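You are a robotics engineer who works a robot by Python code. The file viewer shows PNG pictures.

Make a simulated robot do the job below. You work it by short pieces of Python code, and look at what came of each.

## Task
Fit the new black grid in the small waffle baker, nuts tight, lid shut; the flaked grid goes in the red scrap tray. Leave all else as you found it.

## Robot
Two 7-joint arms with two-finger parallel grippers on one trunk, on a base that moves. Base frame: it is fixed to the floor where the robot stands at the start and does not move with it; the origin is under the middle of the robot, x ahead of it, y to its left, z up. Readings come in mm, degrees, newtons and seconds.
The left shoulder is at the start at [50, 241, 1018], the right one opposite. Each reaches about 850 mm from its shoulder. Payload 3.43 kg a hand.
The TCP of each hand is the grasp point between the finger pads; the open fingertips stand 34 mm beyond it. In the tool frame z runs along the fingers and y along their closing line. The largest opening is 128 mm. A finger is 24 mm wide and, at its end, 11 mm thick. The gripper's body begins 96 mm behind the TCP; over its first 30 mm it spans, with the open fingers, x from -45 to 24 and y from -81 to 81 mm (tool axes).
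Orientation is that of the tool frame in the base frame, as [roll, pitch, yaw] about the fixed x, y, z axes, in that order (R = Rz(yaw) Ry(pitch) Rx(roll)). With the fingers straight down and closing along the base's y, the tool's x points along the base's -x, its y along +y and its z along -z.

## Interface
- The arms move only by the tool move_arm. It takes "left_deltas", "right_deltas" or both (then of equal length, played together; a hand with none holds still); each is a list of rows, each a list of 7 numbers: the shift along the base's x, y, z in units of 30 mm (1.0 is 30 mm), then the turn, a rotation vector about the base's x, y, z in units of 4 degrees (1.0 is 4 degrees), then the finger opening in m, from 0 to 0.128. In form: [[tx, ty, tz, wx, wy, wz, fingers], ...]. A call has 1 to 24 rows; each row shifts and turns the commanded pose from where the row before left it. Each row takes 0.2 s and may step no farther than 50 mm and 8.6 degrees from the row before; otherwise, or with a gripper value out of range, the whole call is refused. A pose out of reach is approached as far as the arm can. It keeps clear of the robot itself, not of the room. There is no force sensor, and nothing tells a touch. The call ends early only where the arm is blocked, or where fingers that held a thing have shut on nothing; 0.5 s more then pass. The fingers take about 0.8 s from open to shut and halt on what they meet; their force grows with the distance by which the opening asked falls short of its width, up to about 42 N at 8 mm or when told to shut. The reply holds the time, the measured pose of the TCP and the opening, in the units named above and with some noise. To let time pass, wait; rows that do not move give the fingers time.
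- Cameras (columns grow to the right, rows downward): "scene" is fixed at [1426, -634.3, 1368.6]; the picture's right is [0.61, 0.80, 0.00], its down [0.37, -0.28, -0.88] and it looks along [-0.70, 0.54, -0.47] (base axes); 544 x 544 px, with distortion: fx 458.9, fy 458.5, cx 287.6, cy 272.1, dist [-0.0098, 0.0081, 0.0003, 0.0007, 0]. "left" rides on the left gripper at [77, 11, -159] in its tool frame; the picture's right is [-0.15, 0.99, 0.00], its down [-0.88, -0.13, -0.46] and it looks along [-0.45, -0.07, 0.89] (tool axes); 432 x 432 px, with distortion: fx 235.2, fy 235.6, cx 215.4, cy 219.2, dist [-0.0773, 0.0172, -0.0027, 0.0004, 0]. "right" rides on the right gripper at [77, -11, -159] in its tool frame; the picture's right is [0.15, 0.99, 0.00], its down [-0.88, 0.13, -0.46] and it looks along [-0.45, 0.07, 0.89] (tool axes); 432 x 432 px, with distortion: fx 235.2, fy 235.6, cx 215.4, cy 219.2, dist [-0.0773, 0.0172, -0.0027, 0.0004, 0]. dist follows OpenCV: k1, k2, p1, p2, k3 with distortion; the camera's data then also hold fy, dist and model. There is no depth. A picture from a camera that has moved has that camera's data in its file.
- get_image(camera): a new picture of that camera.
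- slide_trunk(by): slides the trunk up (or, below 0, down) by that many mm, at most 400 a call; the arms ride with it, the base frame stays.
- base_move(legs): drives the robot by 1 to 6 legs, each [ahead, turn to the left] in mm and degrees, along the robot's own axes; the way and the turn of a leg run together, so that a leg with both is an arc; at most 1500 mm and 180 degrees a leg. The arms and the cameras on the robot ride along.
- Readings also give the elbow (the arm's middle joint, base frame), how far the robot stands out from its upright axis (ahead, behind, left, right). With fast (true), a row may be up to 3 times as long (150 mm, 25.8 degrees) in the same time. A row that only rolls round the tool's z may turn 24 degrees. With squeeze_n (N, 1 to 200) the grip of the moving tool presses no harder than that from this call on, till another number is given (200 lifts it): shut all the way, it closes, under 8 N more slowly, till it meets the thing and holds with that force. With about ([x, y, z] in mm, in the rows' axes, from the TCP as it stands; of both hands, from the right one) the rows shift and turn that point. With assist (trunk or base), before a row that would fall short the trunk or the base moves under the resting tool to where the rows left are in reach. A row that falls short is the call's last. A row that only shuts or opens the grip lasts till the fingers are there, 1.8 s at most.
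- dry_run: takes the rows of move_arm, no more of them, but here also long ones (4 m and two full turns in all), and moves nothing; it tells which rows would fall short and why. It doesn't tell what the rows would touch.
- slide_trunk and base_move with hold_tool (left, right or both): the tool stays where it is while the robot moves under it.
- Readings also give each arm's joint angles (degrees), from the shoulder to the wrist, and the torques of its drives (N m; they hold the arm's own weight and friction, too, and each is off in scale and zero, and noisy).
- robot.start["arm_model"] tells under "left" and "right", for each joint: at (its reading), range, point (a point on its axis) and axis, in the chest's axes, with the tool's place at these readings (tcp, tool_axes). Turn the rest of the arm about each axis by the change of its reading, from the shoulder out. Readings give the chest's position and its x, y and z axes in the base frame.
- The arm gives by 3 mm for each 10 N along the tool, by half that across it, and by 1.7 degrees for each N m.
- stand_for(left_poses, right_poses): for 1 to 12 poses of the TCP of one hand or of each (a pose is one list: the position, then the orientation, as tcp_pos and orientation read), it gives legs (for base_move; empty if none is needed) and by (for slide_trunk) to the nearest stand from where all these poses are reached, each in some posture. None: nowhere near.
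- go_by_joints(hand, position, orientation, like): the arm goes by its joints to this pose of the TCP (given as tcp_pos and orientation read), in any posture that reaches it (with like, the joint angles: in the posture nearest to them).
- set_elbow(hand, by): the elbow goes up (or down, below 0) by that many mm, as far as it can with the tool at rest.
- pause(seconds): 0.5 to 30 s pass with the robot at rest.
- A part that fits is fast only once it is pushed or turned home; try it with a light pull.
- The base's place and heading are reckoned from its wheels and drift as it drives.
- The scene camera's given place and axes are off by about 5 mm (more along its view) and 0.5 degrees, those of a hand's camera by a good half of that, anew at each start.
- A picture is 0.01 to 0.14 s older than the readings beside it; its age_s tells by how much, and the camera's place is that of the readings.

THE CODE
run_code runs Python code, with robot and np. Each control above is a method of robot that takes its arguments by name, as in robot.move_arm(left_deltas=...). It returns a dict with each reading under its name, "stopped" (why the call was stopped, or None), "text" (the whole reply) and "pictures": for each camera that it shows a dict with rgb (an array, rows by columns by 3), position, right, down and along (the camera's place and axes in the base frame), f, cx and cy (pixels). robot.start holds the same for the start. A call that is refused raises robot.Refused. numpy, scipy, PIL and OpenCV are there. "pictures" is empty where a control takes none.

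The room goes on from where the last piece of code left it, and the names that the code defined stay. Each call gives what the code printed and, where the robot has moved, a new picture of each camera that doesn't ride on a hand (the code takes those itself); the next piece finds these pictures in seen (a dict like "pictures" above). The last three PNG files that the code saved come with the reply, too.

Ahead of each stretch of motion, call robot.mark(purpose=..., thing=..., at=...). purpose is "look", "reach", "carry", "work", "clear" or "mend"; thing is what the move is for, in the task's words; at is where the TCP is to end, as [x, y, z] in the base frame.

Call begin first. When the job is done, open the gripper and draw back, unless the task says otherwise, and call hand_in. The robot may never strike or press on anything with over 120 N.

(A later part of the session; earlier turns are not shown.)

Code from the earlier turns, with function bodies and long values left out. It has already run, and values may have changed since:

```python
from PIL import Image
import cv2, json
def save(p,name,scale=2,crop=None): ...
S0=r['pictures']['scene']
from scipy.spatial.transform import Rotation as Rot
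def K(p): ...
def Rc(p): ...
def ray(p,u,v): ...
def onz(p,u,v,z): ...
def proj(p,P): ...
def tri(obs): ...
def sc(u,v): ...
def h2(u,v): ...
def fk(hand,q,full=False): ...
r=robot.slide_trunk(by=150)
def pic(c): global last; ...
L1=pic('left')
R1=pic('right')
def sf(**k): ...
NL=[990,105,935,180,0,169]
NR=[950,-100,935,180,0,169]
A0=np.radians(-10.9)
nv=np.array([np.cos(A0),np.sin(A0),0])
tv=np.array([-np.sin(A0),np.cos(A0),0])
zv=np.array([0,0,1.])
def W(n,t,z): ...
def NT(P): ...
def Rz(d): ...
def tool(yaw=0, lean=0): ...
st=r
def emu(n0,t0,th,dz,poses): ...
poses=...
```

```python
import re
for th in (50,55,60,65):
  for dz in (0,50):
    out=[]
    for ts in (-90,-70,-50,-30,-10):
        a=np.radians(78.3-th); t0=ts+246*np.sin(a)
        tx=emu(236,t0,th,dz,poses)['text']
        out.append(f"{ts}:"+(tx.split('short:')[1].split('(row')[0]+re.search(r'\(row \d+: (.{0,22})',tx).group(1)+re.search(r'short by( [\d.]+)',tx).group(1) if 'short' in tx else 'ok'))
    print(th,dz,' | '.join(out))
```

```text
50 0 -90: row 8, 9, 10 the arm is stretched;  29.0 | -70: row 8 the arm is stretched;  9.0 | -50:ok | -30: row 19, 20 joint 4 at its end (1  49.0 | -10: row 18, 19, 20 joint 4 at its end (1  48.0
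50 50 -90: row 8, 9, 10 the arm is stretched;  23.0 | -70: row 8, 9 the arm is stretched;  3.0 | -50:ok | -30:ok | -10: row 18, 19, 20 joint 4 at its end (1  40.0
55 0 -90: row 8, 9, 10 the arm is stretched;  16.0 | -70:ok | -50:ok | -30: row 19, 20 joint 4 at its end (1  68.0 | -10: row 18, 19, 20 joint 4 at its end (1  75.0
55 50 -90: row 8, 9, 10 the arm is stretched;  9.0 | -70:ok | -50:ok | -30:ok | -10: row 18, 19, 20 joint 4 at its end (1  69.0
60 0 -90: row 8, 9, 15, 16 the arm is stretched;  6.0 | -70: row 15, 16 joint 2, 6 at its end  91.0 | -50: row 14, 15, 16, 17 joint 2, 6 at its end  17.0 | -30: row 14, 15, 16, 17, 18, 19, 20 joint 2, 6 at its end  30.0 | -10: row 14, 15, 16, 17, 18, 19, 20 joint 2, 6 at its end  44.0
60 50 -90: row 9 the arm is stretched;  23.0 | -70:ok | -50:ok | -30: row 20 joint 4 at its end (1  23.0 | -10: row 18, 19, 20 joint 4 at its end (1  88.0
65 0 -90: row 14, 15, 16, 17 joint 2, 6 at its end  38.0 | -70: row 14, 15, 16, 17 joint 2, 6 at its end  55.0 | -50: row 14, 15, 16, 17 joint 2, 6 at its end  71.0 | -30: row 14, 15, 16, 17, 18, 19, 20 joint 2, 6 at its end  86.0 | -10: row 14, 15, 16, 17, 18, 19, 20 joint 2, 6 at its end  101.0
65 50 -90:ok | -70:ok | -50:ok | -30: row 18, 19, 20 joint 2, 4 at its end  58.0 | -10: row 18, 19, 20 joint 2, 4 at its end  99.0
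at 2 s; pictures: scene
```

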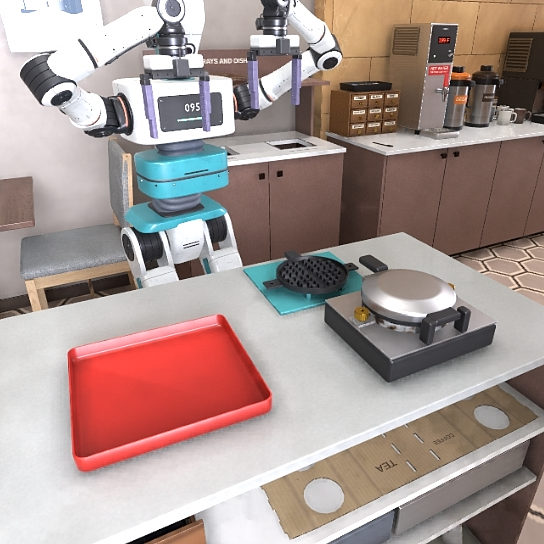

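```python
robot.mark(purpose='reach',thing='waffle baker lid handle',at=[853,40,955])
r=robot.base_move(legs=[[235,-1.0],[0,45]]); print(r['text']); st=r
def pic(c):
    p=robot.get_image(camera=c)['pictures'][c]
    if c!='scene':
        p['tcp']=np.array(st[c+'_tcp_pos']);p['ori']=np.array(st[c+'_orientation'])
    return p
L2=pic('left');R2=pic('right')
save(L2,'l.png'); save(R2,'r.png')
```

```text
clock: 6.4
left_tcp_pos: [367.3, 347.7, 1226.7]
left_orientation: [-179.9, 0.1, -136.2]
left_grip_width: 128.1
left_joint angles: [126.4, 37.8, -77.7, 101.2, 128.5, -115.1, 75.7]
left_joint torques: [13.08, -1.57, 5.36, -3.72, 0.01, -0.15, -0.02]
left_elbow: [128.6, 474.2, 1321.4]
right_tcp_pos: [580.7, 142.5, 1186.8]
right_orientation: [179.9, 0.0, -136.2]
right_grip_width: 127.9
right_joint angles: [114.3, 33.5, -69.7, 104.3, -59.1, 115.3, -98.3]
right_joint torques: [10.37, 0.15, 5.25, -1.93, -0.09, -0.08, 0.09]
right_elbow: [722.5, -83.0, 1286.4]
trunk travel left (down, up): [-339.0, 62.0]
robot x, y, heading: [235.1, -0.4, 43.7]
stands out: [393.0, 280.0, 481.0, 463.0]
chest position: [236.4, -1.6, 1167.7]
chest axes: [[0.7221, 0.6917, 0.0], [-0.6917, 0.7221, 0.0002], [0.0001, -0.0001, 1.0]]
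at 6 s; pictures: scene, l.png, r.png
```

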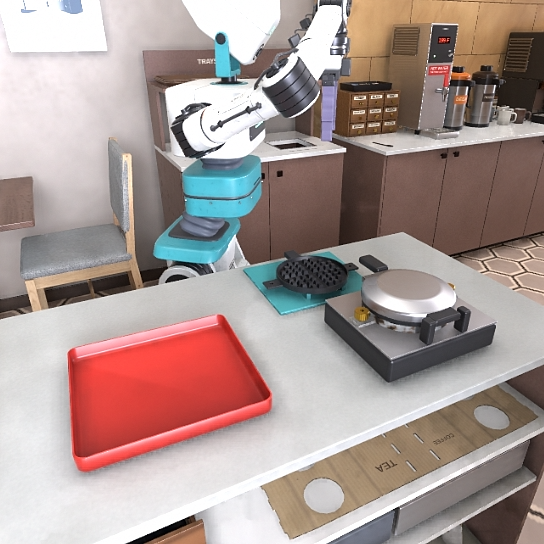

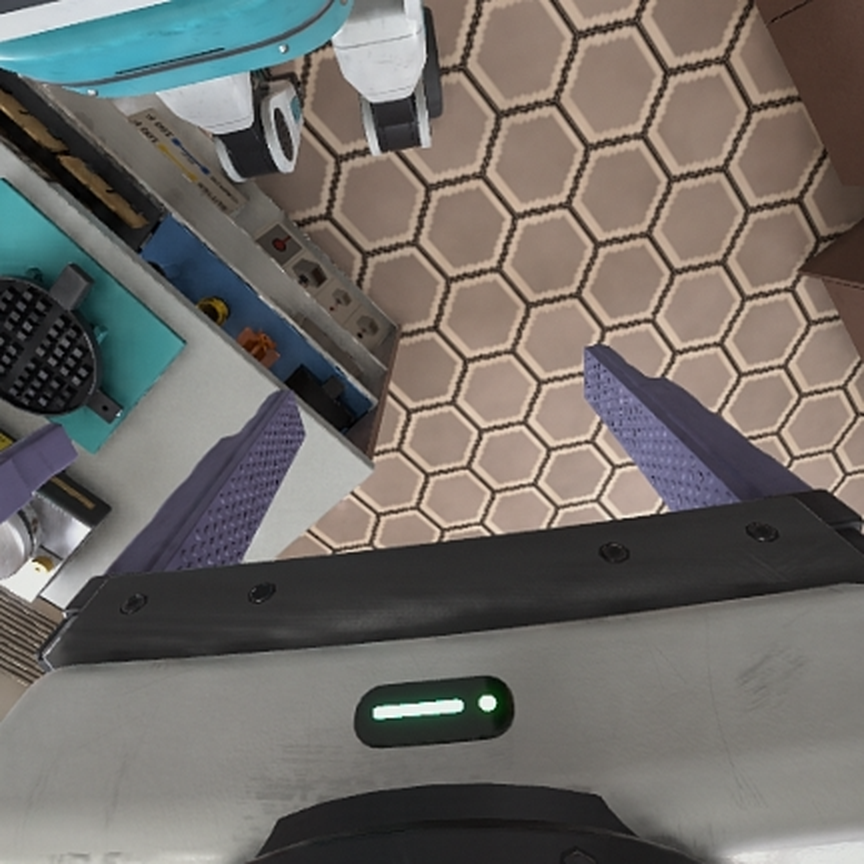

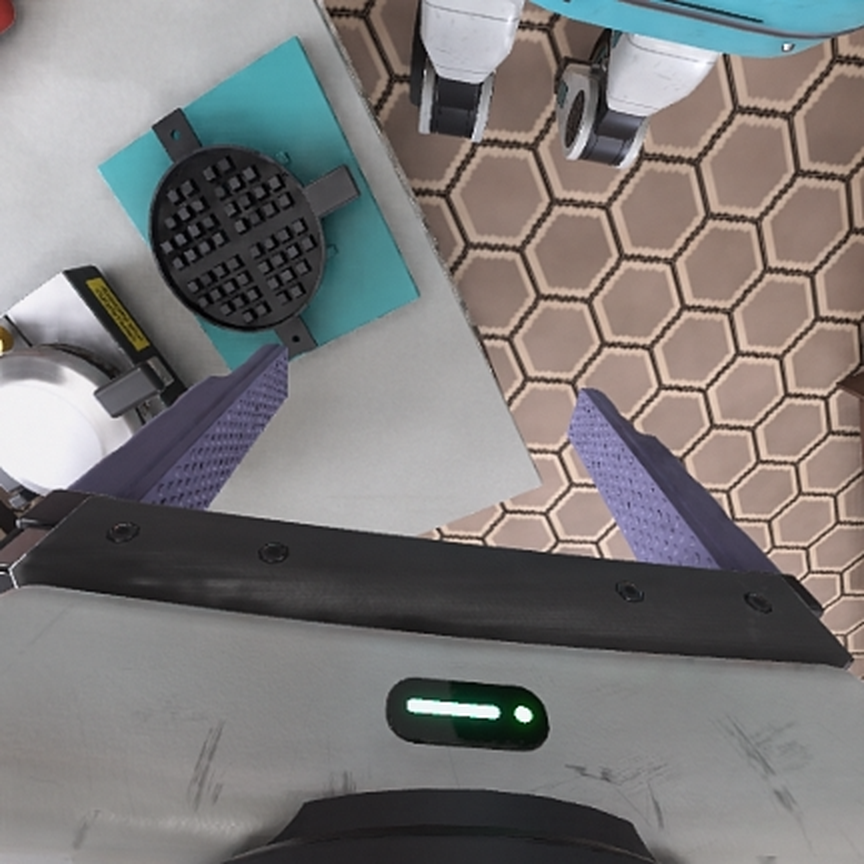

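```python
def avgpic(c,n=6):
    ps=[pic(c) for _ in range(n)]; p=dict(ps[0])
    p['rgb']=np.clip(np.mean([q['rgb'].astype(float) for q in ps],0)+.5,0,255).astype(np.uint8)
    for k in ('position','right','down','along'): p[k]=np.mean([q[k] for q in ps],0)
    p['sd']=np.std([q['position'] for q in ps],0)
    return p
R2=avgpic('right');L2=avgpic('left');S2=avgpic('scene'); print(R2['sd'],R2['position'])
save(R2,'r.png',8,(0,120,120,270)); save(L2,'l.png',6,(0,120,130,310)); save(S2,'s.png',7,(315,245,505,390))
```

```text
[0. 0. 0.] [ 532.2   80.  1344.5]
at 6 s; pictures: r.png, l.png, s.png
```

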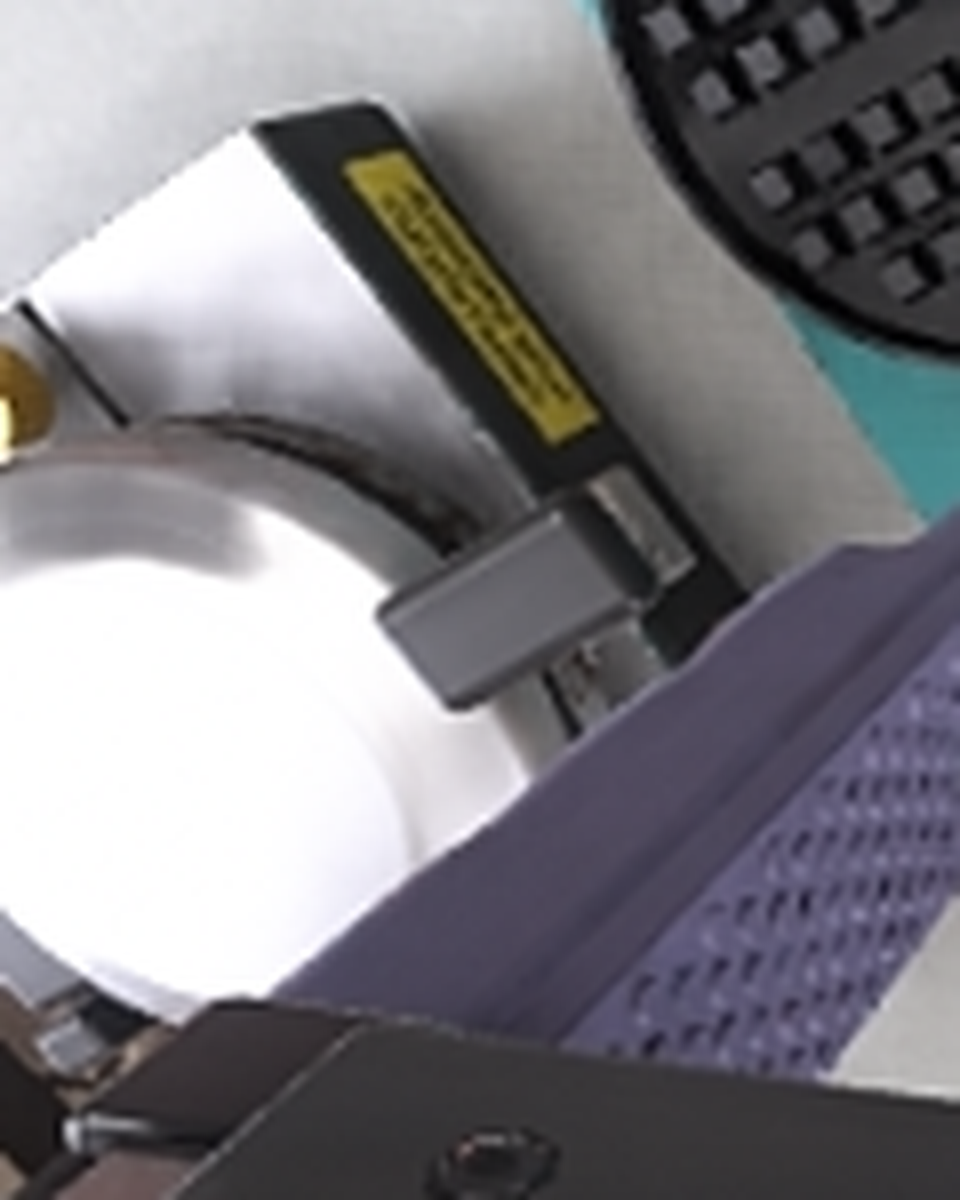

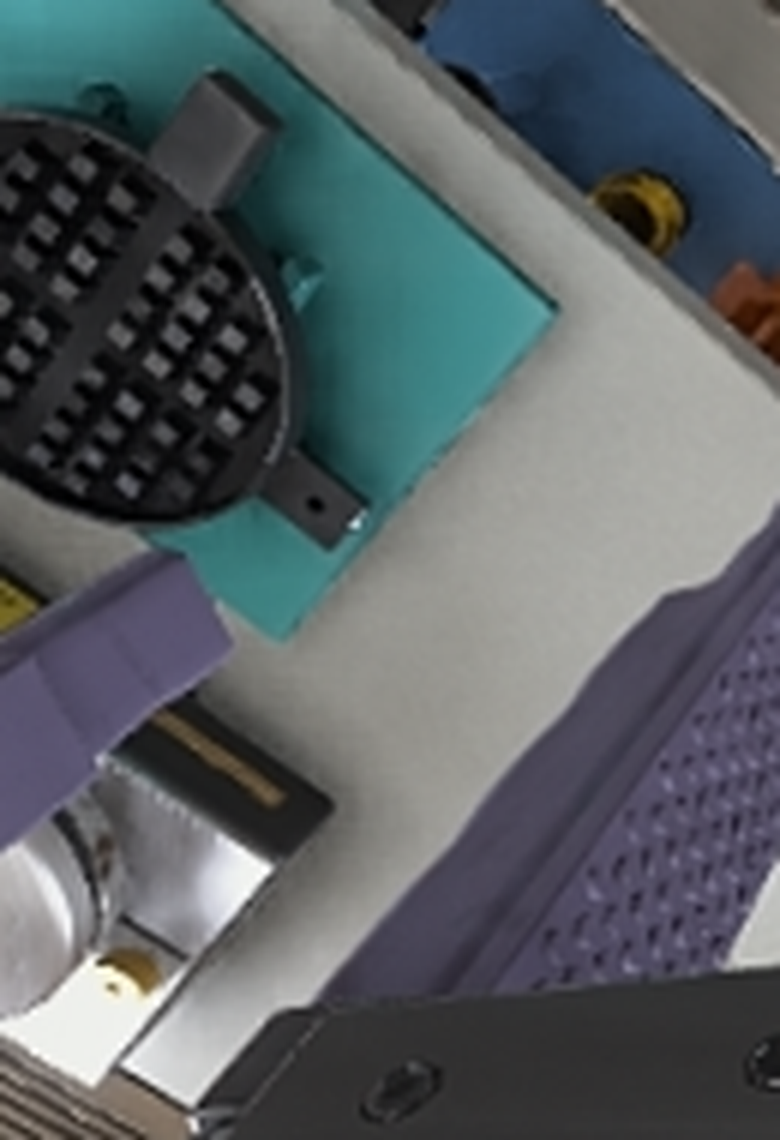

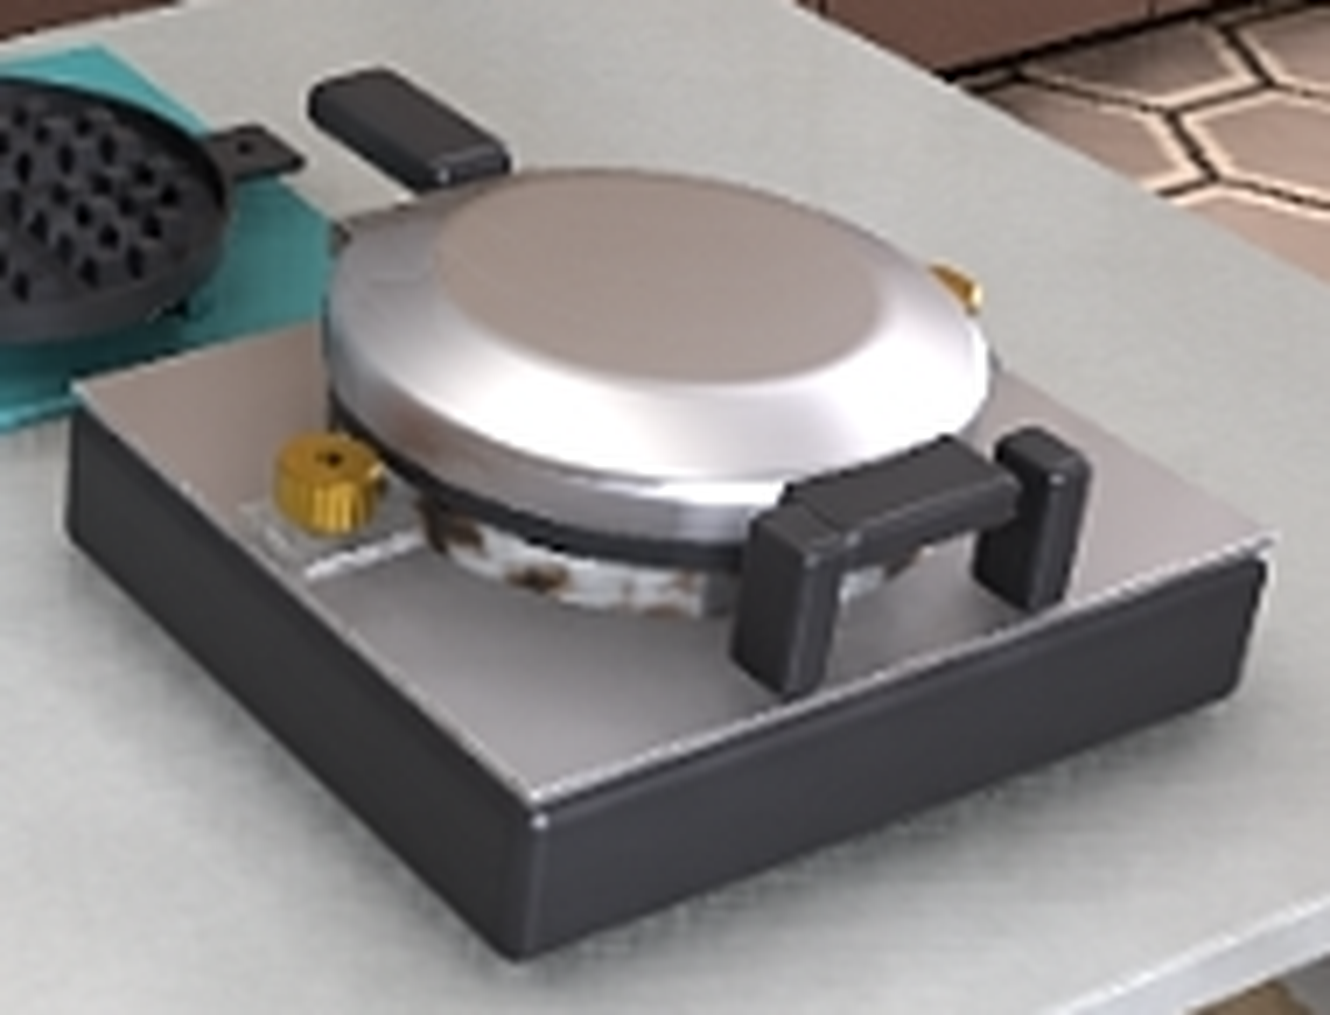

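```python
def cp(x0,y0,s): return lambda u,v:(x0+(u+.5)/s-.5,y0+(v+.5)/s-.5)
r8=cp(0,120,8);l6=cp(0,120,6);s7=cp(315,245,7)
obs={
'matFL':[(R2,*h2(419,297)),(L2,*l6(558,312)),(S2,*s7(95,45))],
'matFR':[(R2,*h2(297,37)),(L2,*h2(4,178)),(S2,*sc(54,198))],
'matBR':[(R2,*h2(98,165)),(S2,*sc(203,376))],
'corner':[(R2,*h2(541,486)),(L2,*h2(373,467)),(S2,*sc(692,48))],
'holeL':[(R2,*h2(297,338)),(L2,*l6(316,503)),(S2,*s7(246,148))],
'holeR':[(R2,*h2(175,134)),(S2,*sc(168,254))],
'topFR':[(R2,*r8(250,128)),(S2,*s7(70,385))],
'botFR':[(R2,*r8(380,100)),(S2,*s7(66,540))],
'hFR':[(R2,*r8(560,512)),(S2,*s7(308,86))],
'hFL':[(R2,*r8(632,604)),(S2,*s7(386,66))],
'hBR':[(R2,*r8(380,622)),(S2,*s7(437,170))],
'hBL':[(R2,*r8(455,712)),(S2,*s7(509,147))],
'nutL':[(L2,*l6(113,988)),(S2,*s7(935,275))],
'topBL':[(L2,*l6(95,1087)),(S2,*s7(1275,540))],
}
for k,o in obs.items():
    X,e=tri(o); s=''
    if len(o)==3: X2,e2=tri(o[:2]); s=f'hand only {NT(X2)} {e2[0]:.1f}'
    print(k,NT(X),np.array(e),s)
```

```text
matFL [559.9 253.7 836.1] [3.  3.7 6.6] hand only [560.6 256.6 838.9] 0.4
matFR [552.6   5.2 833.2] [1.7 2.3 3.1] hand only [551.7   8.9 838. ] 0.5
matBR [780.4  -2.6 835.1] [0.5 0.5] 
corner [527.  534.6 830. ] [7.  0.9 6.4] hand only [528.4 537.3 831.1] 3.8
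holeL [693.4 230.2 857.8] [1.7 2.7 3.3] hand only [691.1 231.9 863.2] 0.8
holeR [687.2  20.7 856.6] [1.1 1.1] 
topFR [847.6  65.4 888.5] [1.8 1.8] 
botFR [849.3  65.1 836.1] [1.5 1.5] 
hFR [803.9 174.4 942.2] [3.6 3.6] 
hFL [804.3 200.9 943. ] [2.1 2.1] 
hBR [865.  175.6 941.2] [2. 2.] 
hBL [864.1 201.7 942.5] [2.1 2.1] 
nutL [945.6 292.8 917.8] [1.5 1.5] 
topBL [1059.8  310.6  891.4] [3.1 3.1]
at 6 s; pictures: none, as the robot has not moved
```

```python
from scipy.interpolate import PchipInterpolator, CubicSpline
from scipy.spatial.transform import Slerp
def onplane(p,u,v,nrm,c):
    o,d=ray(p,u,v); return o+d*(c-o@nrm)/(d@nrm)
for n,uv in dict(a=(732,655),b=(790,697),c=(820,688),d=(975,575),e=(1032,612),f=(1062,600)).items(): print(n,NT(onz(S2,*s7(*uv),889)))
print('block top',NT(onplane(S2,*s7(900,483),tv,186)),'pin',NT(onplane(S2,*s7(1020,478),tv,220)))
CP=np.array(st['right_tcp_pos'],float); CR=Rot.from_euler('xyz',st['right_orientation'],degrees=True); CG=128.
def meas(): return np.array(st['right_tcp_pos'],float),Rot.from_euler('xyz',st['right_orientation'],degrees=True)
def torows(seq):
    P,R=CP,CR; rows=[]
    for p,o,g in seq:
        rows.append([float(x) for x in list((p-P)/30)+list(np.degrees((o*R.inv()).as_rotvec())/4)]+[float(np.clip(g,0,128))/1000]); P,R=p,o
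    return rows
def plan(wps,v=40,w=7.5,ease=True,nmin=2):
    # wps: list of (pos,rot,grip); smooth path from the commanded pose
    Ps=[CP]+[np.array(x[0],float) for x in wps]; Rs=[CR]+[x[1] for x in wps]; Gs=[CG]+[x[2] for x in wps]
    s=[0]
    for i in range(1,len(Ps)): s.append(s[-1]+max(np.linalg.norm(Ps[i]-Ps[i-1])/v,np.degrees((Rs[i]*Rs[i-1].inv()).magnitude())/w,1e-3))
    s=np.array(s); fP=PchipInterpolator(s,np.array(Ps)); fR=Slerp(s,Rot.concatenate(Rs))
    n=max(nmin,int(np.ceil(s[-1]+(1.6 if ease else 0))))
    while True:
        wt=np.ones(n)
        if ease:
            for i in range(n): wt[i]=min(1,0.4+0.4*i,0.4+0.4*(n-1-i))
        u=np.clip(np.cumsum(wt)/wt.sum()*s[-1],0,s[-1])
        seq=[(fP(x),fR(x),float(np.interp(x,s,Gs))) for x in u]
        rows=np.array(torows(seq))
        if np.linalg.norm(rows[:,:3],axis=1).max()*30<49 and np.linalg.norm(rows[:,3:6],axis=1).max()*4<8.5: return seq
        n+=1
def report():
    P,R=meas(); print('t',st['clock'],'tcp',NT(P),'err',NT(P-CP),'rot err',np.round(NT(np.degrees((R*CR.inv()).as_rotvec())),2).tolist(),'grip',st['right_grip_width'],'\n   q',st['right_joint angles'],'tau',st['right_joint torques'],'elbow',NT(st['right_elbow']),'chest z',st['chest position'][2],'STOP' if st['stopped'] else '',st['stopped'] or '')
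def run(seq,quiet=False,**k):
    global st,CP,CR,CG
    for i in range(0,len(seq),24):
        part=seq[i:i+24]; st=robot.move_arm(right_deltas=torows(part),**k); CP,CR,CG=np.array(part[-1][0]),part[-1][1],part[-1][2]
        if st['stopped'] or 'short' in st['text']:
            print(st['text']); report(); CP,CR=meas(); return False
    if not quiet: report()
    return True
def dry(seq):
    if len(seq)>24: seq=[seq[int(i)] for i in np.linspace(0,len(seq)-1,24)]
    t=robot.dry_run(right_deltas=torows(seq))['text']; print(t); return 'every row' in t
o=tool(0,40); d=o.apply([0,0,1])
G=W(826,188,934)-d*18
seq=plan([(G-d*130+zv*15,tool(5,36),90),(G-d*75,o,70)]); print(len(seq))
if dry(seq):
    robot.mark(purpose='reach',thing='waffle baker lid handle',at=G.tolist())
    run(seq); print(st['pictures'].keys())
    R3=avgpic('right',3); save(R3,'r.png',2.5); L3=avgpic('left',3); save(L3,'l.png',6,(0,150,110,320))
```

```text
a [1034.   145.8  889. ]
b [1054.  147.  889.]
c [1054.4  156.1  889. ]
d [1034.8  226.1  889. ]
e [1053.7  227.1  889. ]
f [1053.2  237.9  889. ]
block top [1040.5  186.   932.5] pin [1047.4  220.   928.1]
12
every row is in reach
t 9.1 tcp [ 765.6  188.4 1004.6] err [-0.6  0.4 -0.6] rot err [0.08, 0.1, -0.14] grip 70.0 
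   q [120.7, 57.5, -120.5, 131.0, -113.4, 99.3, -56.0] tau [9.77, -2.24, 5.55, 0.07, -0.56, 0.2, 0.1] elbow [ 755.6  -69.4 1251.5] chest z 1167.6  
dict_keys([])
at 9 s; pictures: scene, r.png, l.png
```

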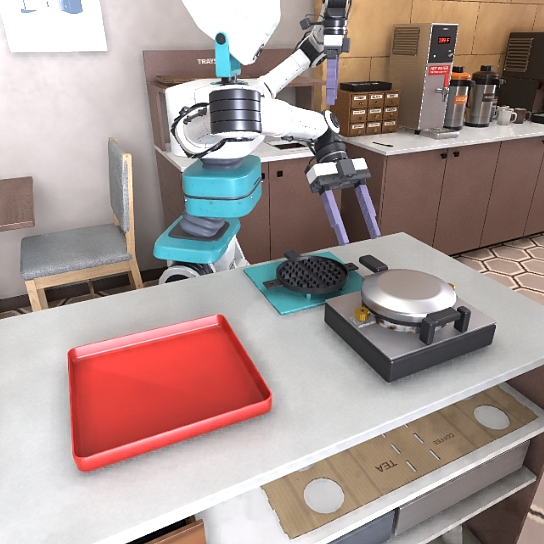

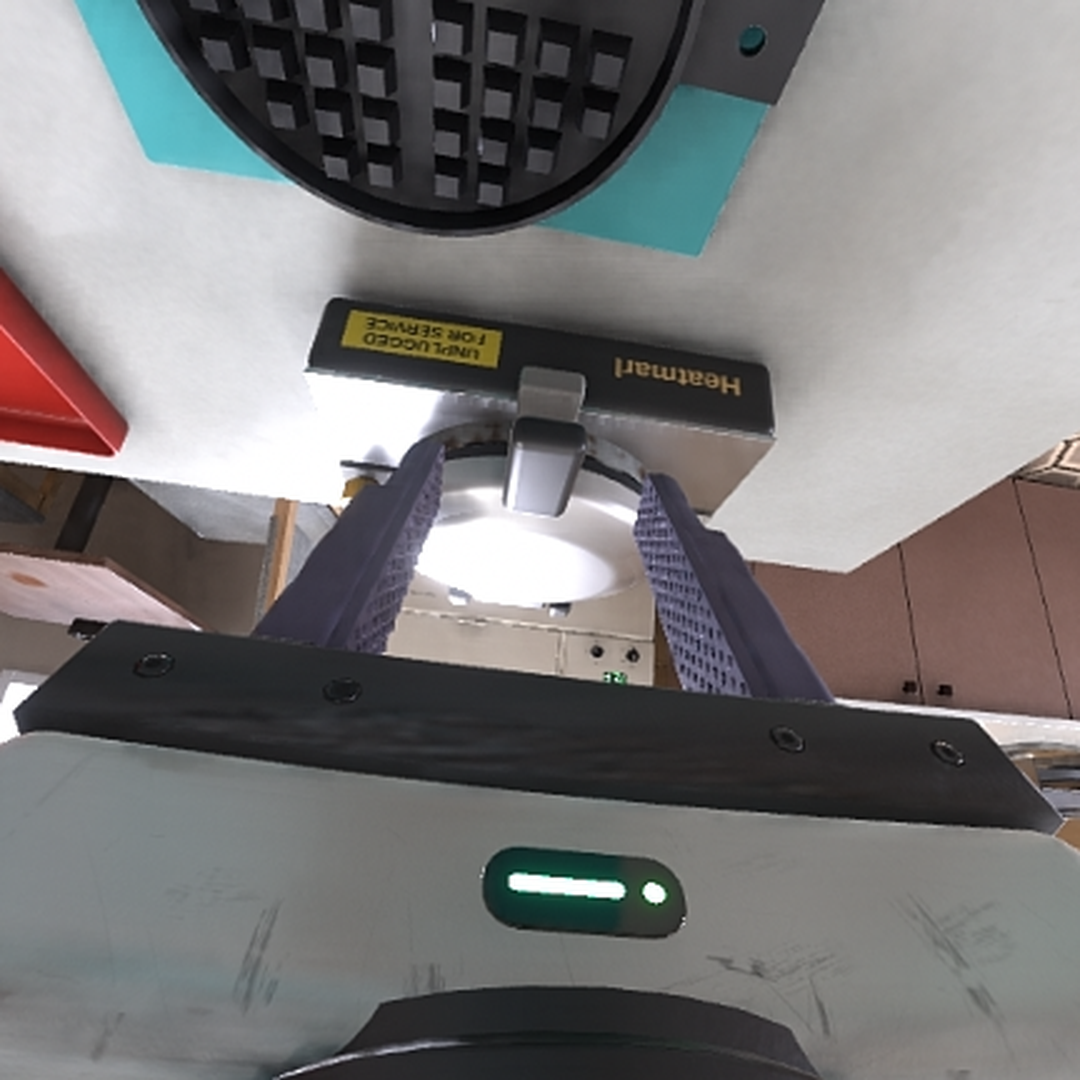

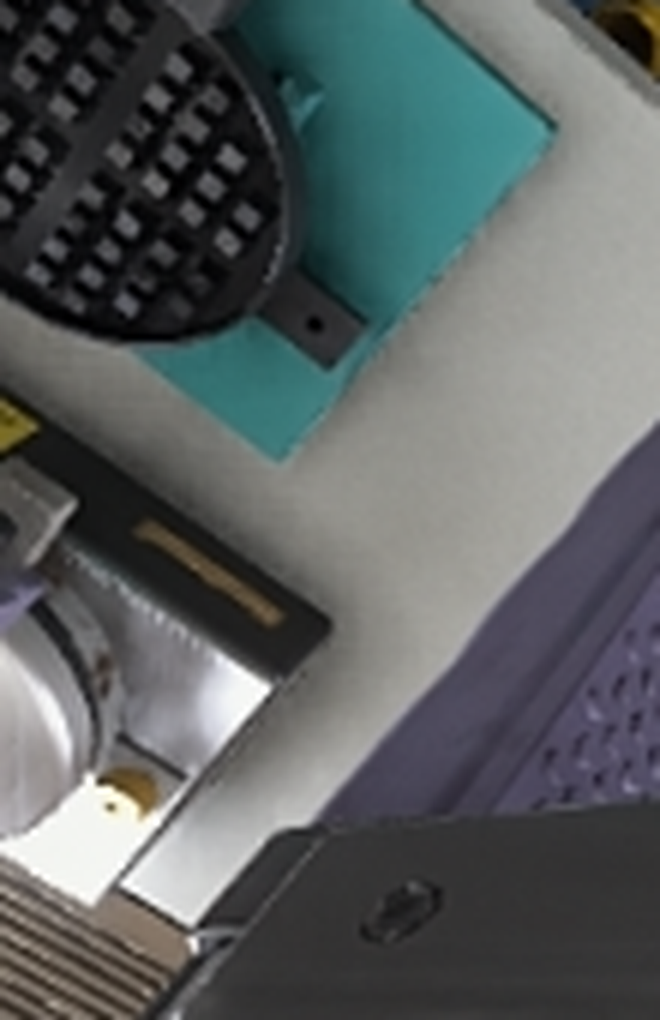

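```python
def overlay(p,name,pts=(),lines=(),scale=6,crop=(0,0,432,432),gamma=1.0):
    a=(255*(p['rgb']/255.)**gamma).astype(np.uint8)
    im=Image.fromarray(a).crop(crop); im=np.array(im.resize((int(im.width*scale),int(im.height*scale)),Image.BICUBIC)).copy()
    f=lambda uv:np.round((uv-np.array(crop[:2])+.5)*scale-.5).astype(np.int32)
    for P in pts: cv2.circle(im,tuple(int(x) for x in f(proj(p,P)[0])),3,(255,0,0),-1)
    for Ls in lines: cv2.polylines(im,[f(proj(p,Ls))],False,(0,255,0),1,cv2.LINE_AA)
    Image.fromarray(im).save(name)
def fingers(P,R,g):
    out=[]
    for s in (-1,1):
        out.append(P+R.apply([[12,s*g/2,-20],[12,s*g/2,34],[-12,s*g/2,34],[-12,s*g/2,-20]]))
        out.append(P+R.apply([[12,s*g/2,34],[12,s*(g/2+11),34]]))
    return out
overlay(R3,'r.png',lines=fingers(*meas(),70),scale=7,crop=(115,110,320,250),gamma=.7)
S3=avgpic('scene',4); overlay(S3,'s.png',lines=fingers(*meas(),70),scale=9,crop=(310,195,410,290),gamma=.8)
overlay(R2,'r2.png',lines=fingers(R2['tcp'],Rot.from_euler('xyz',R2['ori'],degrees=True),128),scale=6,crop=(115,150,325,250),gamma=.7)
```

```text
at 9 s; pictures: r.png, s.png, r2.png
```

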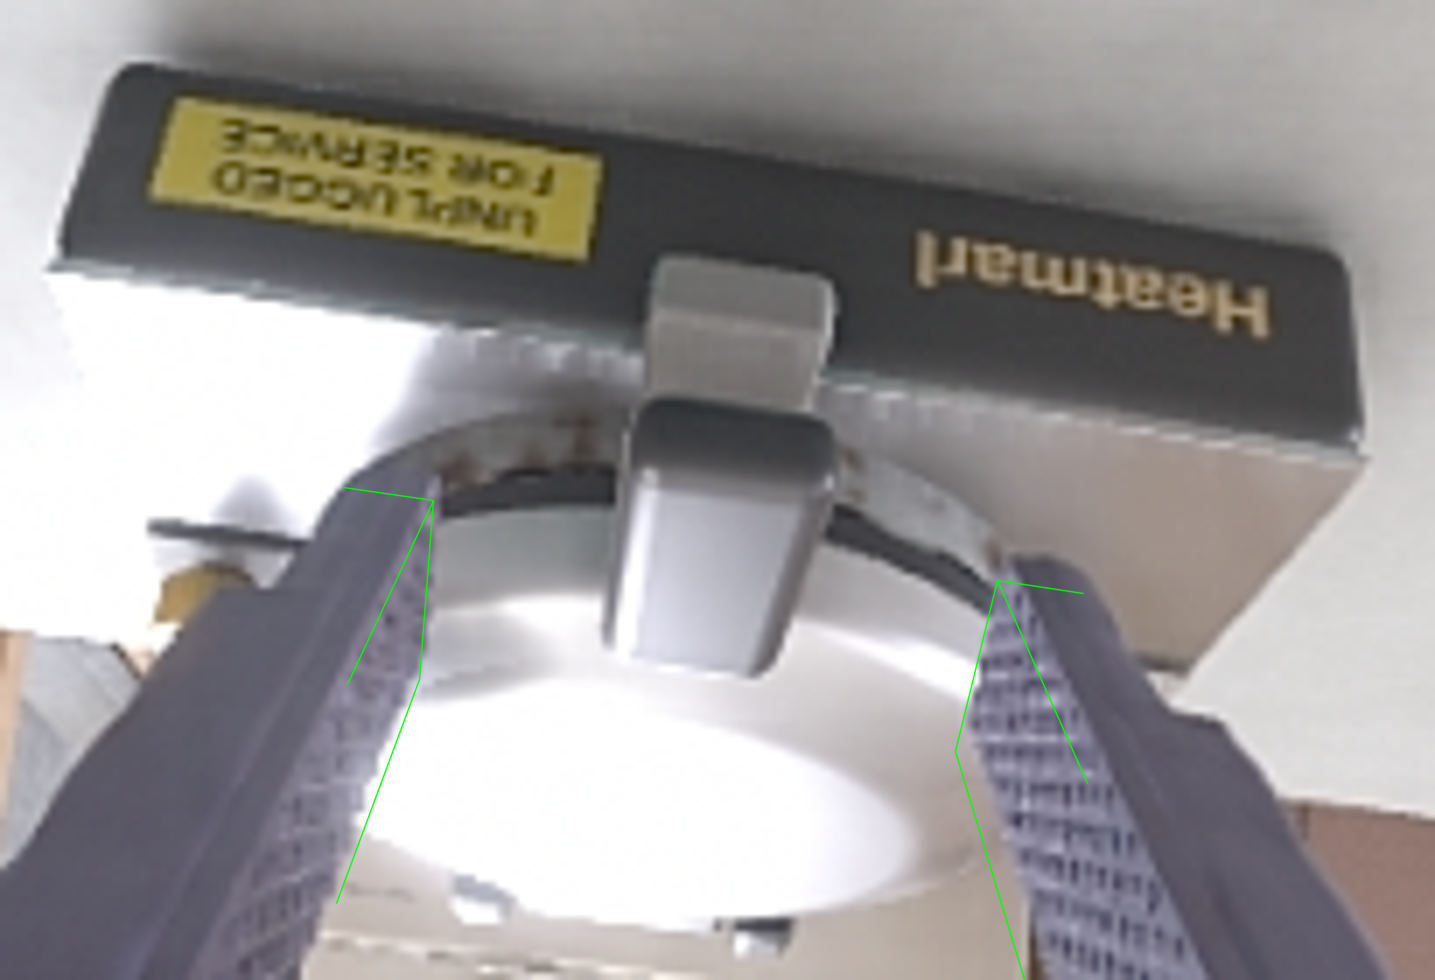

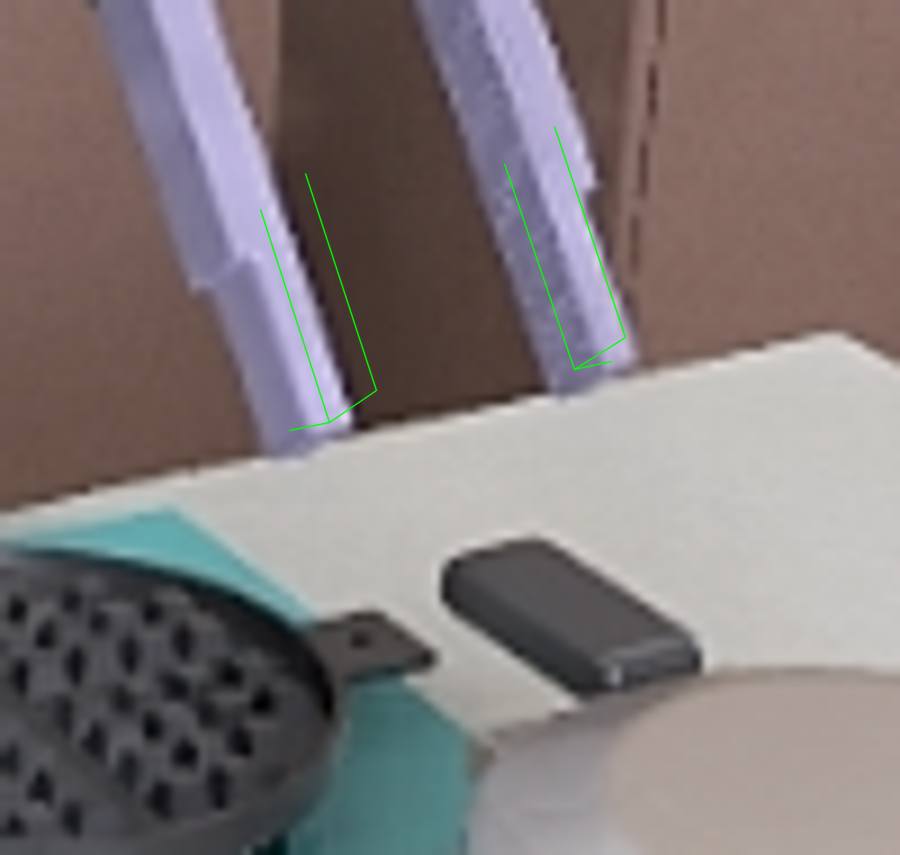

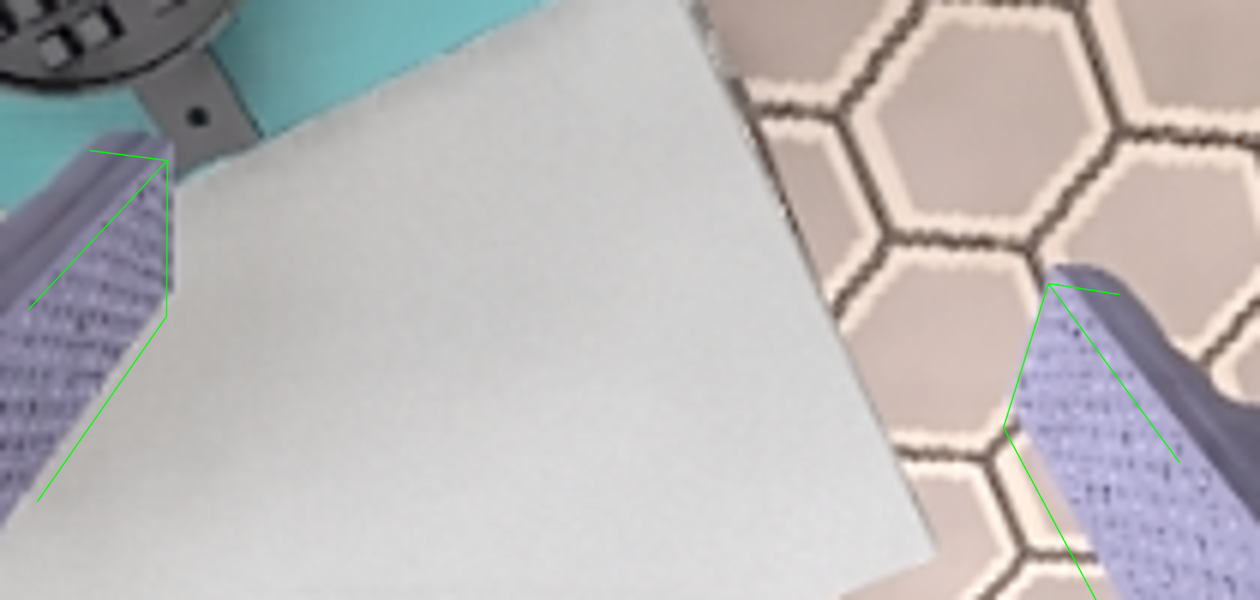

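```python
from scipy.optimize import least_squares
r7=cp(115,110,7); q6=cp(115,150,6); h25=cp(0,0,2.5); s9=cp(310,195,9)
def toolpose(p): return p['tcp'],Rot.from_euler('xyz',p['ori'],degrees=True)
for p in (R2,R3):
    P,R=toolpose(p); print(R.inv().apply(p['position']-P),np.round(R.inv().as_matrix()@Rc(p),4).T.tolist())
P,R=toolpose(R3); CAMR=Rot.from_matrix(R.inv().as_matrix()@Rc(R3)); CAMP=np.array([77,-11,-159.])
def corr(p,x):
    q=dict(p); M=Rot.from_matrix(Rc(p)); q['position']=np.array(p['position'])+M.apply(x[:3]); M=(M*Rot.from_rotvec(np.radians(x[3:6]))).as_matrix()
    q['right'],q['down'],q['along']=M.T; return q
TC=dict(R3); TC['position']=CAMP; TC['right'],TC['down'],TC['along']=CAMR.as_matrix().T
fing=[([12,-35,34],r7(440,478)),([12,35,34],r7(1008,557)),([-12,35,34],r7(968,722)),([12,-64,34],q6(172,139)),([-12,-64,34],q6(173,288)),([12,64,34],q6(1055,265)),([-12,64,34],q6(1016,400))]
OB={
'topFR':[('R2',r8(250,128)),('S2',s7(70,385)),('R3',r7(47,268))],
'lab1':[('R2',r8(402,148)),('R3',r7(175,97))],
'lab2':[('R2',r8(340,165)),('R3',r7(148,200))],
'lab3':[('R2',r8(601,418)),('R3',r7(603,156))],
'lab4':[('R2',r8(553,447)),('R3',r7(586,263))],
'holeL':[('R2',q6(198,117)),('R3',h25(752,40)),('S2',s7(246,148)),('L2',l6(316,503))],
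'matBR':[('R2',h2(98,165)),('S2',sc(203,376)),('R3',h25(147,160))],
'matBL':[('L2',l6(283,642)),('R3',h25(699,255))],
'topFL':[('L2',l6(277,862)),('R3',r7(1366,458))],
'hF':[('R2',r8(596,558)),('R3',r7(735,484)),('S2',s7(347,76))],
'hB':[('R2',r8(417,667)),('R3',r7(688,668)),('S2',s7(473,158))],
'tabF':[('R2',r8(626,536)),('R3',r7(741,315))],
'matFL':[('R2',h2(419,297)),('L2',l6(558,312)),('S2',s7(95,45))],
'matFR':[('R2',h2(297,37)),('L2',h2(4,178)),('S2',sc(54,198))],
'corner':[('R2',q6(937,555)),('L2',h2(373,467)),('S2',sc(692,48))],
'holeR':[('R2',h2(175,134)),('S2',sc(168,254))],
'nutL':[('L2',l6(113,988)),('S2',s7(935,275))],
'topBL':[('L2',l6(95,1087)),('S2',s7(1275,540))]}
P3,O3=toolpose(R3)
sfix=[(P3+O3.apply([-12,-35,34]),s9(353,420)),(P3+O3.apply([12,35,34]),s9(555,399))]
def BA(OB,verbose=True):
    G=globals(); names=list(OB); X0=[tri([(G[c],*uv) for c,uv in OB[k]])[0] for k in names]
    cams={c for k in OB for c,_ in OB[k]}
    def res(x):
        cs={c:corr(G[c],x[{'R':0,'L':6,'S':12}[c[0]]:][:6]) for c in cams}; out=[x[:18]/np.array([2,2,2,.25,.25,.25]*2+[6,6,8,.5,.5,.5])]
        for i,k in enumerate(names):
            for c,uv in OB[k]: out.append((proj(cs[c],x[18+3*i:21+3*i])[0]-uv)/0.6)
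        t=corr(TC,x[:6])
        for P,uv in fing: out.append((proj(t,P)[0]-uv)/0.6)
        for P,uv in sfix: out.append((proj(corr(S2,x[12:18]),P)[0]-uv)/0.6)
        return np.concatenate(out)
    s=least_squares(res,np.r_[np.zeros(18),np.ravel(X0)],loss='soft_l1')
    print('cal',np.round(s.x[:18].reshape(3,6),2).tolist(),'rms',np.sqrt(np.mean(s.fun[18:]**2))*.6)
    pts={k:s.x[18+3*i:21+3*i] for i,k in enumerate(names)}
    if verbose:
        for k in pts: print(k,NT(pts[k]))
    return s.x[:6],s.x[6:12],s.x[12:18],pts
XR,XL,XS,PT=BA(OB)
Sc=corr(S2,XS)
for n,uv in dict(a=(732,655),b=(790,697),c=(820,688),d=(975,575),e=(1032,612),f=(1062,600),cr=(535,800)).items(): print(n,NT(onz(Sc,*s7(*uv),PT['topFR'][2])))
print('block top',NT(onplane(Sc,*s7(900,483),tv,190)),'pin',NT(onplane(Sc,*s7(1020,478),tv,224)))
```

```text
[  78.3  -11.3 -157.7] [[0.1451, 0.9895, 0.0003], [-0.8799, 0.1292, -0.4573], [-0.4524, 0.0661, 0.8894]]
[  78.3  -11.7 -157.9] [[0.1478, 0.989, -0.0013], [-0.8798, 0.1309, -0.4568], [-0.4517, 0.0686, 0.8895]]
cal [[-1.22, 1.79, 0.83, 0.1, -0.13, -0.01], [-1.25, 0.84, -0.26, -0.05, -0.13, 0.01], [-2.62, -5.48, 1.62, 0.09, 0.42, 0.21]] rms 0.34765207762179223
topFR [846.7  68.  895. ]
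lab1 [844.1  81.8 854.5]
lab2 [845.6  82.  877.9]
lab3 [847.6 161.7 850.7]
lab4 [845.8 162.  878.1]
holeL [694.4 230.9 864.1]
matBR [781.3   0.7 843.5]
matBL [788.8 248.4 842.6]
topFL [849.9 311.  892.2]
hF [803.8 189.9 948.1]
hB [864.3 189.7 947.5]
tabF [832.6 190.1 895.2]
matFL [561.9 255.4 842.9]
matFR [553.3   9.1 841.2]
corner [529.8 534.6 834.7]
holeR [687.5  24.1 864.5]
nutL [946.3 293.8 923.4]
topBL [1060.   310.2  896.5]
a [1033.5  148.8  895. ]
b [1053.5  149.7  895. ]
c [1054.   158.8  895. ]
d [1034.8  228.9  895. ]
e [1053.8  229.7  895. ]
f [1053.4  240.6  895. ]
cr [1057.2   68.7  895. ]
block top [1039.3  190.   937.4] pin [1046.4  224.   933. ]
at 9 s; pictures: none, as the robot has not moved
```

```python
o=tool(0,40); d=o.apply([0,0,1]); Hc=W(826,190,940.5); HG=W(1044,190,931)
def lidp(a): return HG+Rot.from_rotvec(tv*np.radians(a)).apply(Hc-HG)-d*14
print(NT(lidp(0)),NT(lidp(50)),NT(lidp(100)))
def grip(g,**k): return run([(CP,CR,g)],**k)
robot.mark(purpose='reach',thing='waffle baker lid handle',at=lidp(0).tolist())
run(plan([(lidp(0),o,50)],v=25))
grip(0,squeeze_n=20)
R4=pic('right'); save(R4,'r.png',2)
if 22<st['right_grip_width']<34:
    seq=[(lidp(a),o,0) for a in (2,6,12,19,26,33,40,47,54,61,68,75,82,88,93,96)]
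    if dry(seq):
        robot.mark(purpose='work',thing='waffle baker lid',at=lidp(96).tolist())
        run(seq)
        R5=pic('right'); save(R5,'r2.png',2); S5=pic('scene'); save(S5,'s.png',3,(284,100,544,400))
```

```text
[817.  190.  951.2] [ 902.2  190.  1114.8] [1082.2  190.  1154.8]
t 10.9 tcp [815.4 189.4 952.4] err [-1.6 -0.6  1.2] rot err [-0.08, 0.2, -0.16] grip 48.8 
   q [113.9, 60.5, -125.2, 123.6, -123.7, 90.6, -60.4] tau [9.65, -2.9, 6.01, 0.57, -0.58, 0.27, 0.15] elbow [ 761.5  -80.6 1226.2] chest z 1167.6  
t 12.3 tcp [816.  189.1 952.4] err [-1.  -0.9  1.2] rot err [-0.08, 0.2, -0.26] grip 31.9 
   q [113.9, 60.6, -125.1, 123.5, -123.7, 90.7, -60.4] tau [9.65, -2.67, 5.89, 0.33, -0.64, 0.24, 0.08] elbow [ 761.5  -80.6 1226.2] chest z 1167.6  
every row is in reach
t 15.9 tcp [1064.2  189.4 1165.7] err [-3.  -0.6  8.2] rot err [0.08, -0.1, -0.24] grip 31.9 
   q [124.4, 52.9, -115.4, 60.5, -108.0, 81.2, -121.4] tau [7.83, -4.16, 3.19, 0.67, 0.32, -0.77, 0.18] elbow [ 750.   -51.6 1276.4] chest z 1168.5
at 16 s; pictures: scene, r.png, r2.png, s.png
```

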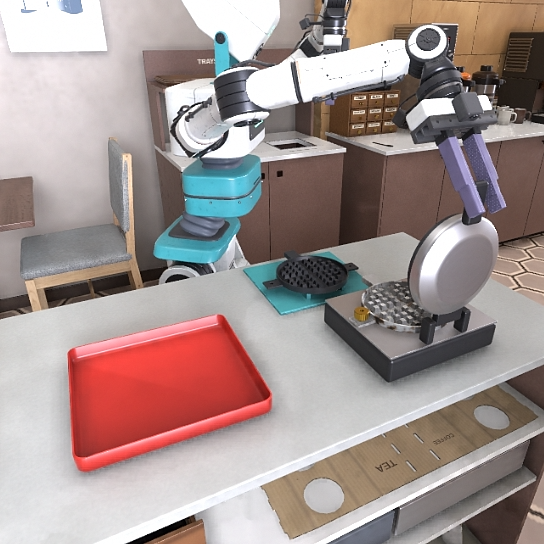

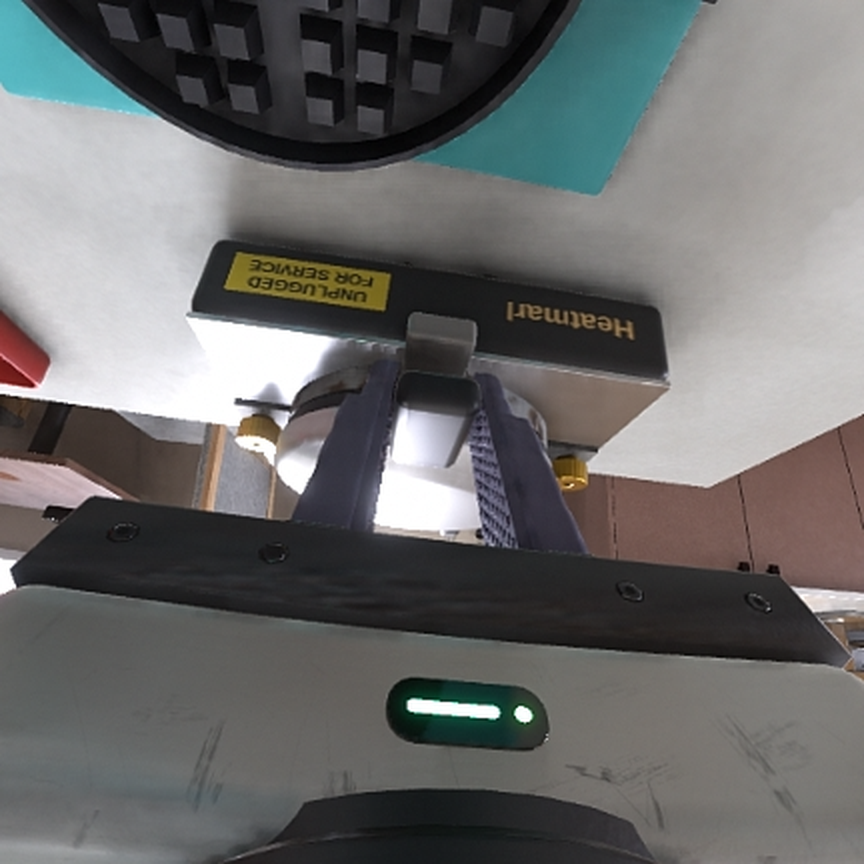

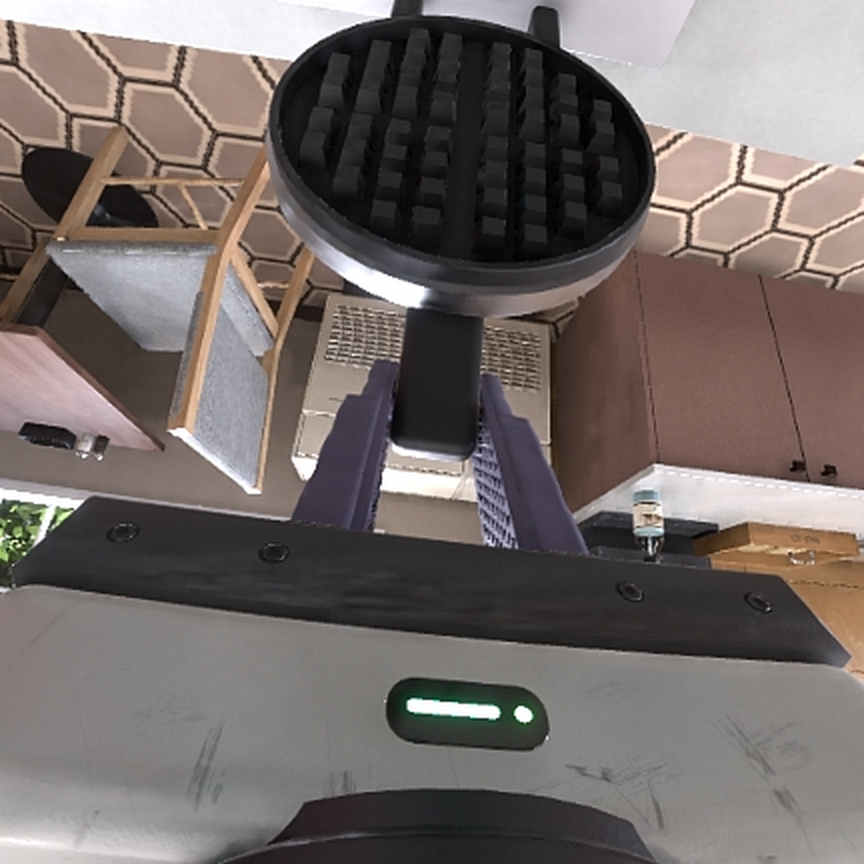

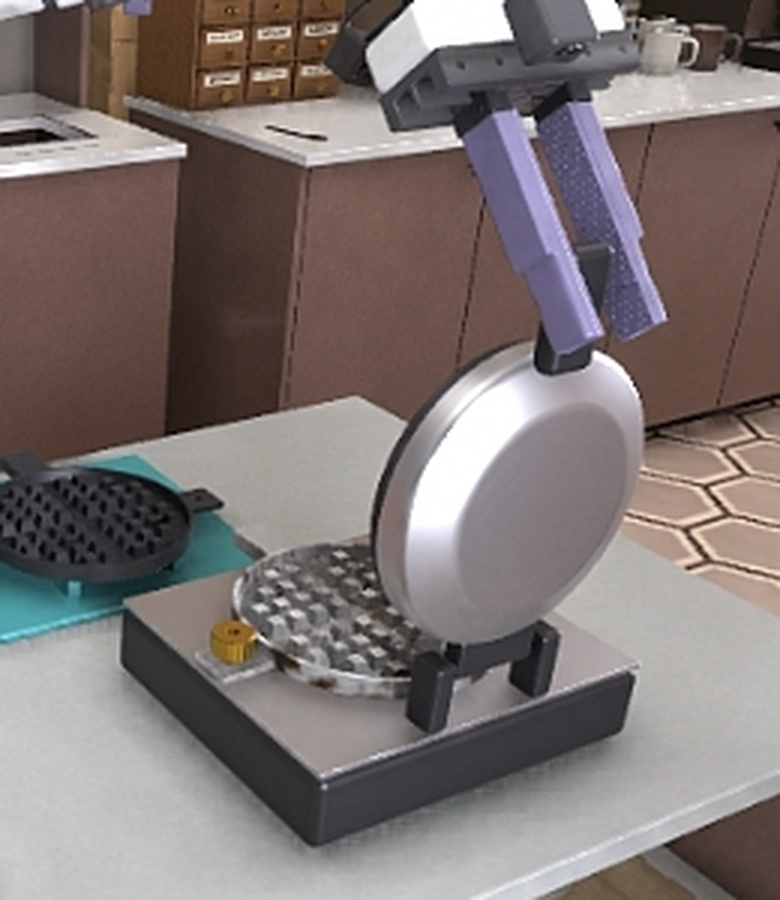

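```python
s3=cp(284,100,3); S5c=corr(S5,XS); R5c=corr(R5,XR)
print('handle end (outer face)',NT(onplane(S5c,*s3(612,250),tv,205)),'handle root',NT(onplane(S5c,*s3(590,364),tv,205)))
print('hand cam end',NT(onplane(R5c,*h2(391,440),tv,175)),NT(onplane(R5c,*h2(407,310),tv,175)))
off=W(-2,0,7.5)
robot.mark(purpose='work',thing='waffle baker lid',at=(lidp(103)+off).tolist())
run([(lidp(98)+off*.7,o,0),(lidp(101)+off,o,0),(lidp(103)+off,o,0)])
R6=pic('right'); save(R6,'r2.png',2); S6=pic('scene'); save(S6,'s.png',3,(284,100,544,400))
```

```text
handle end (outer face) [1062.5  205.  1174.4] handle root [1063.5  205.  1115. ]
hand cam end [1056.8  175.  1174.2] [1027.5  175.  1140.6]
t 17.0 tcp [1089.1  188.  1162.7] err [-2.2 -2.   3.2] rot err [0.0, 0.2, -0.2] grip 32.3 
   q [121.5, 49.9, -114.7, 51.2, -106.4, 78.3, -126.7] tau [11.73, -5.66, 4.72, -0.28, -0.42, -1.13, 0.07] elbow [ 747.8  -31.9 1274.9] chest z 1167.5
at 17 s; pictures: scene, r2.png, s.png
```

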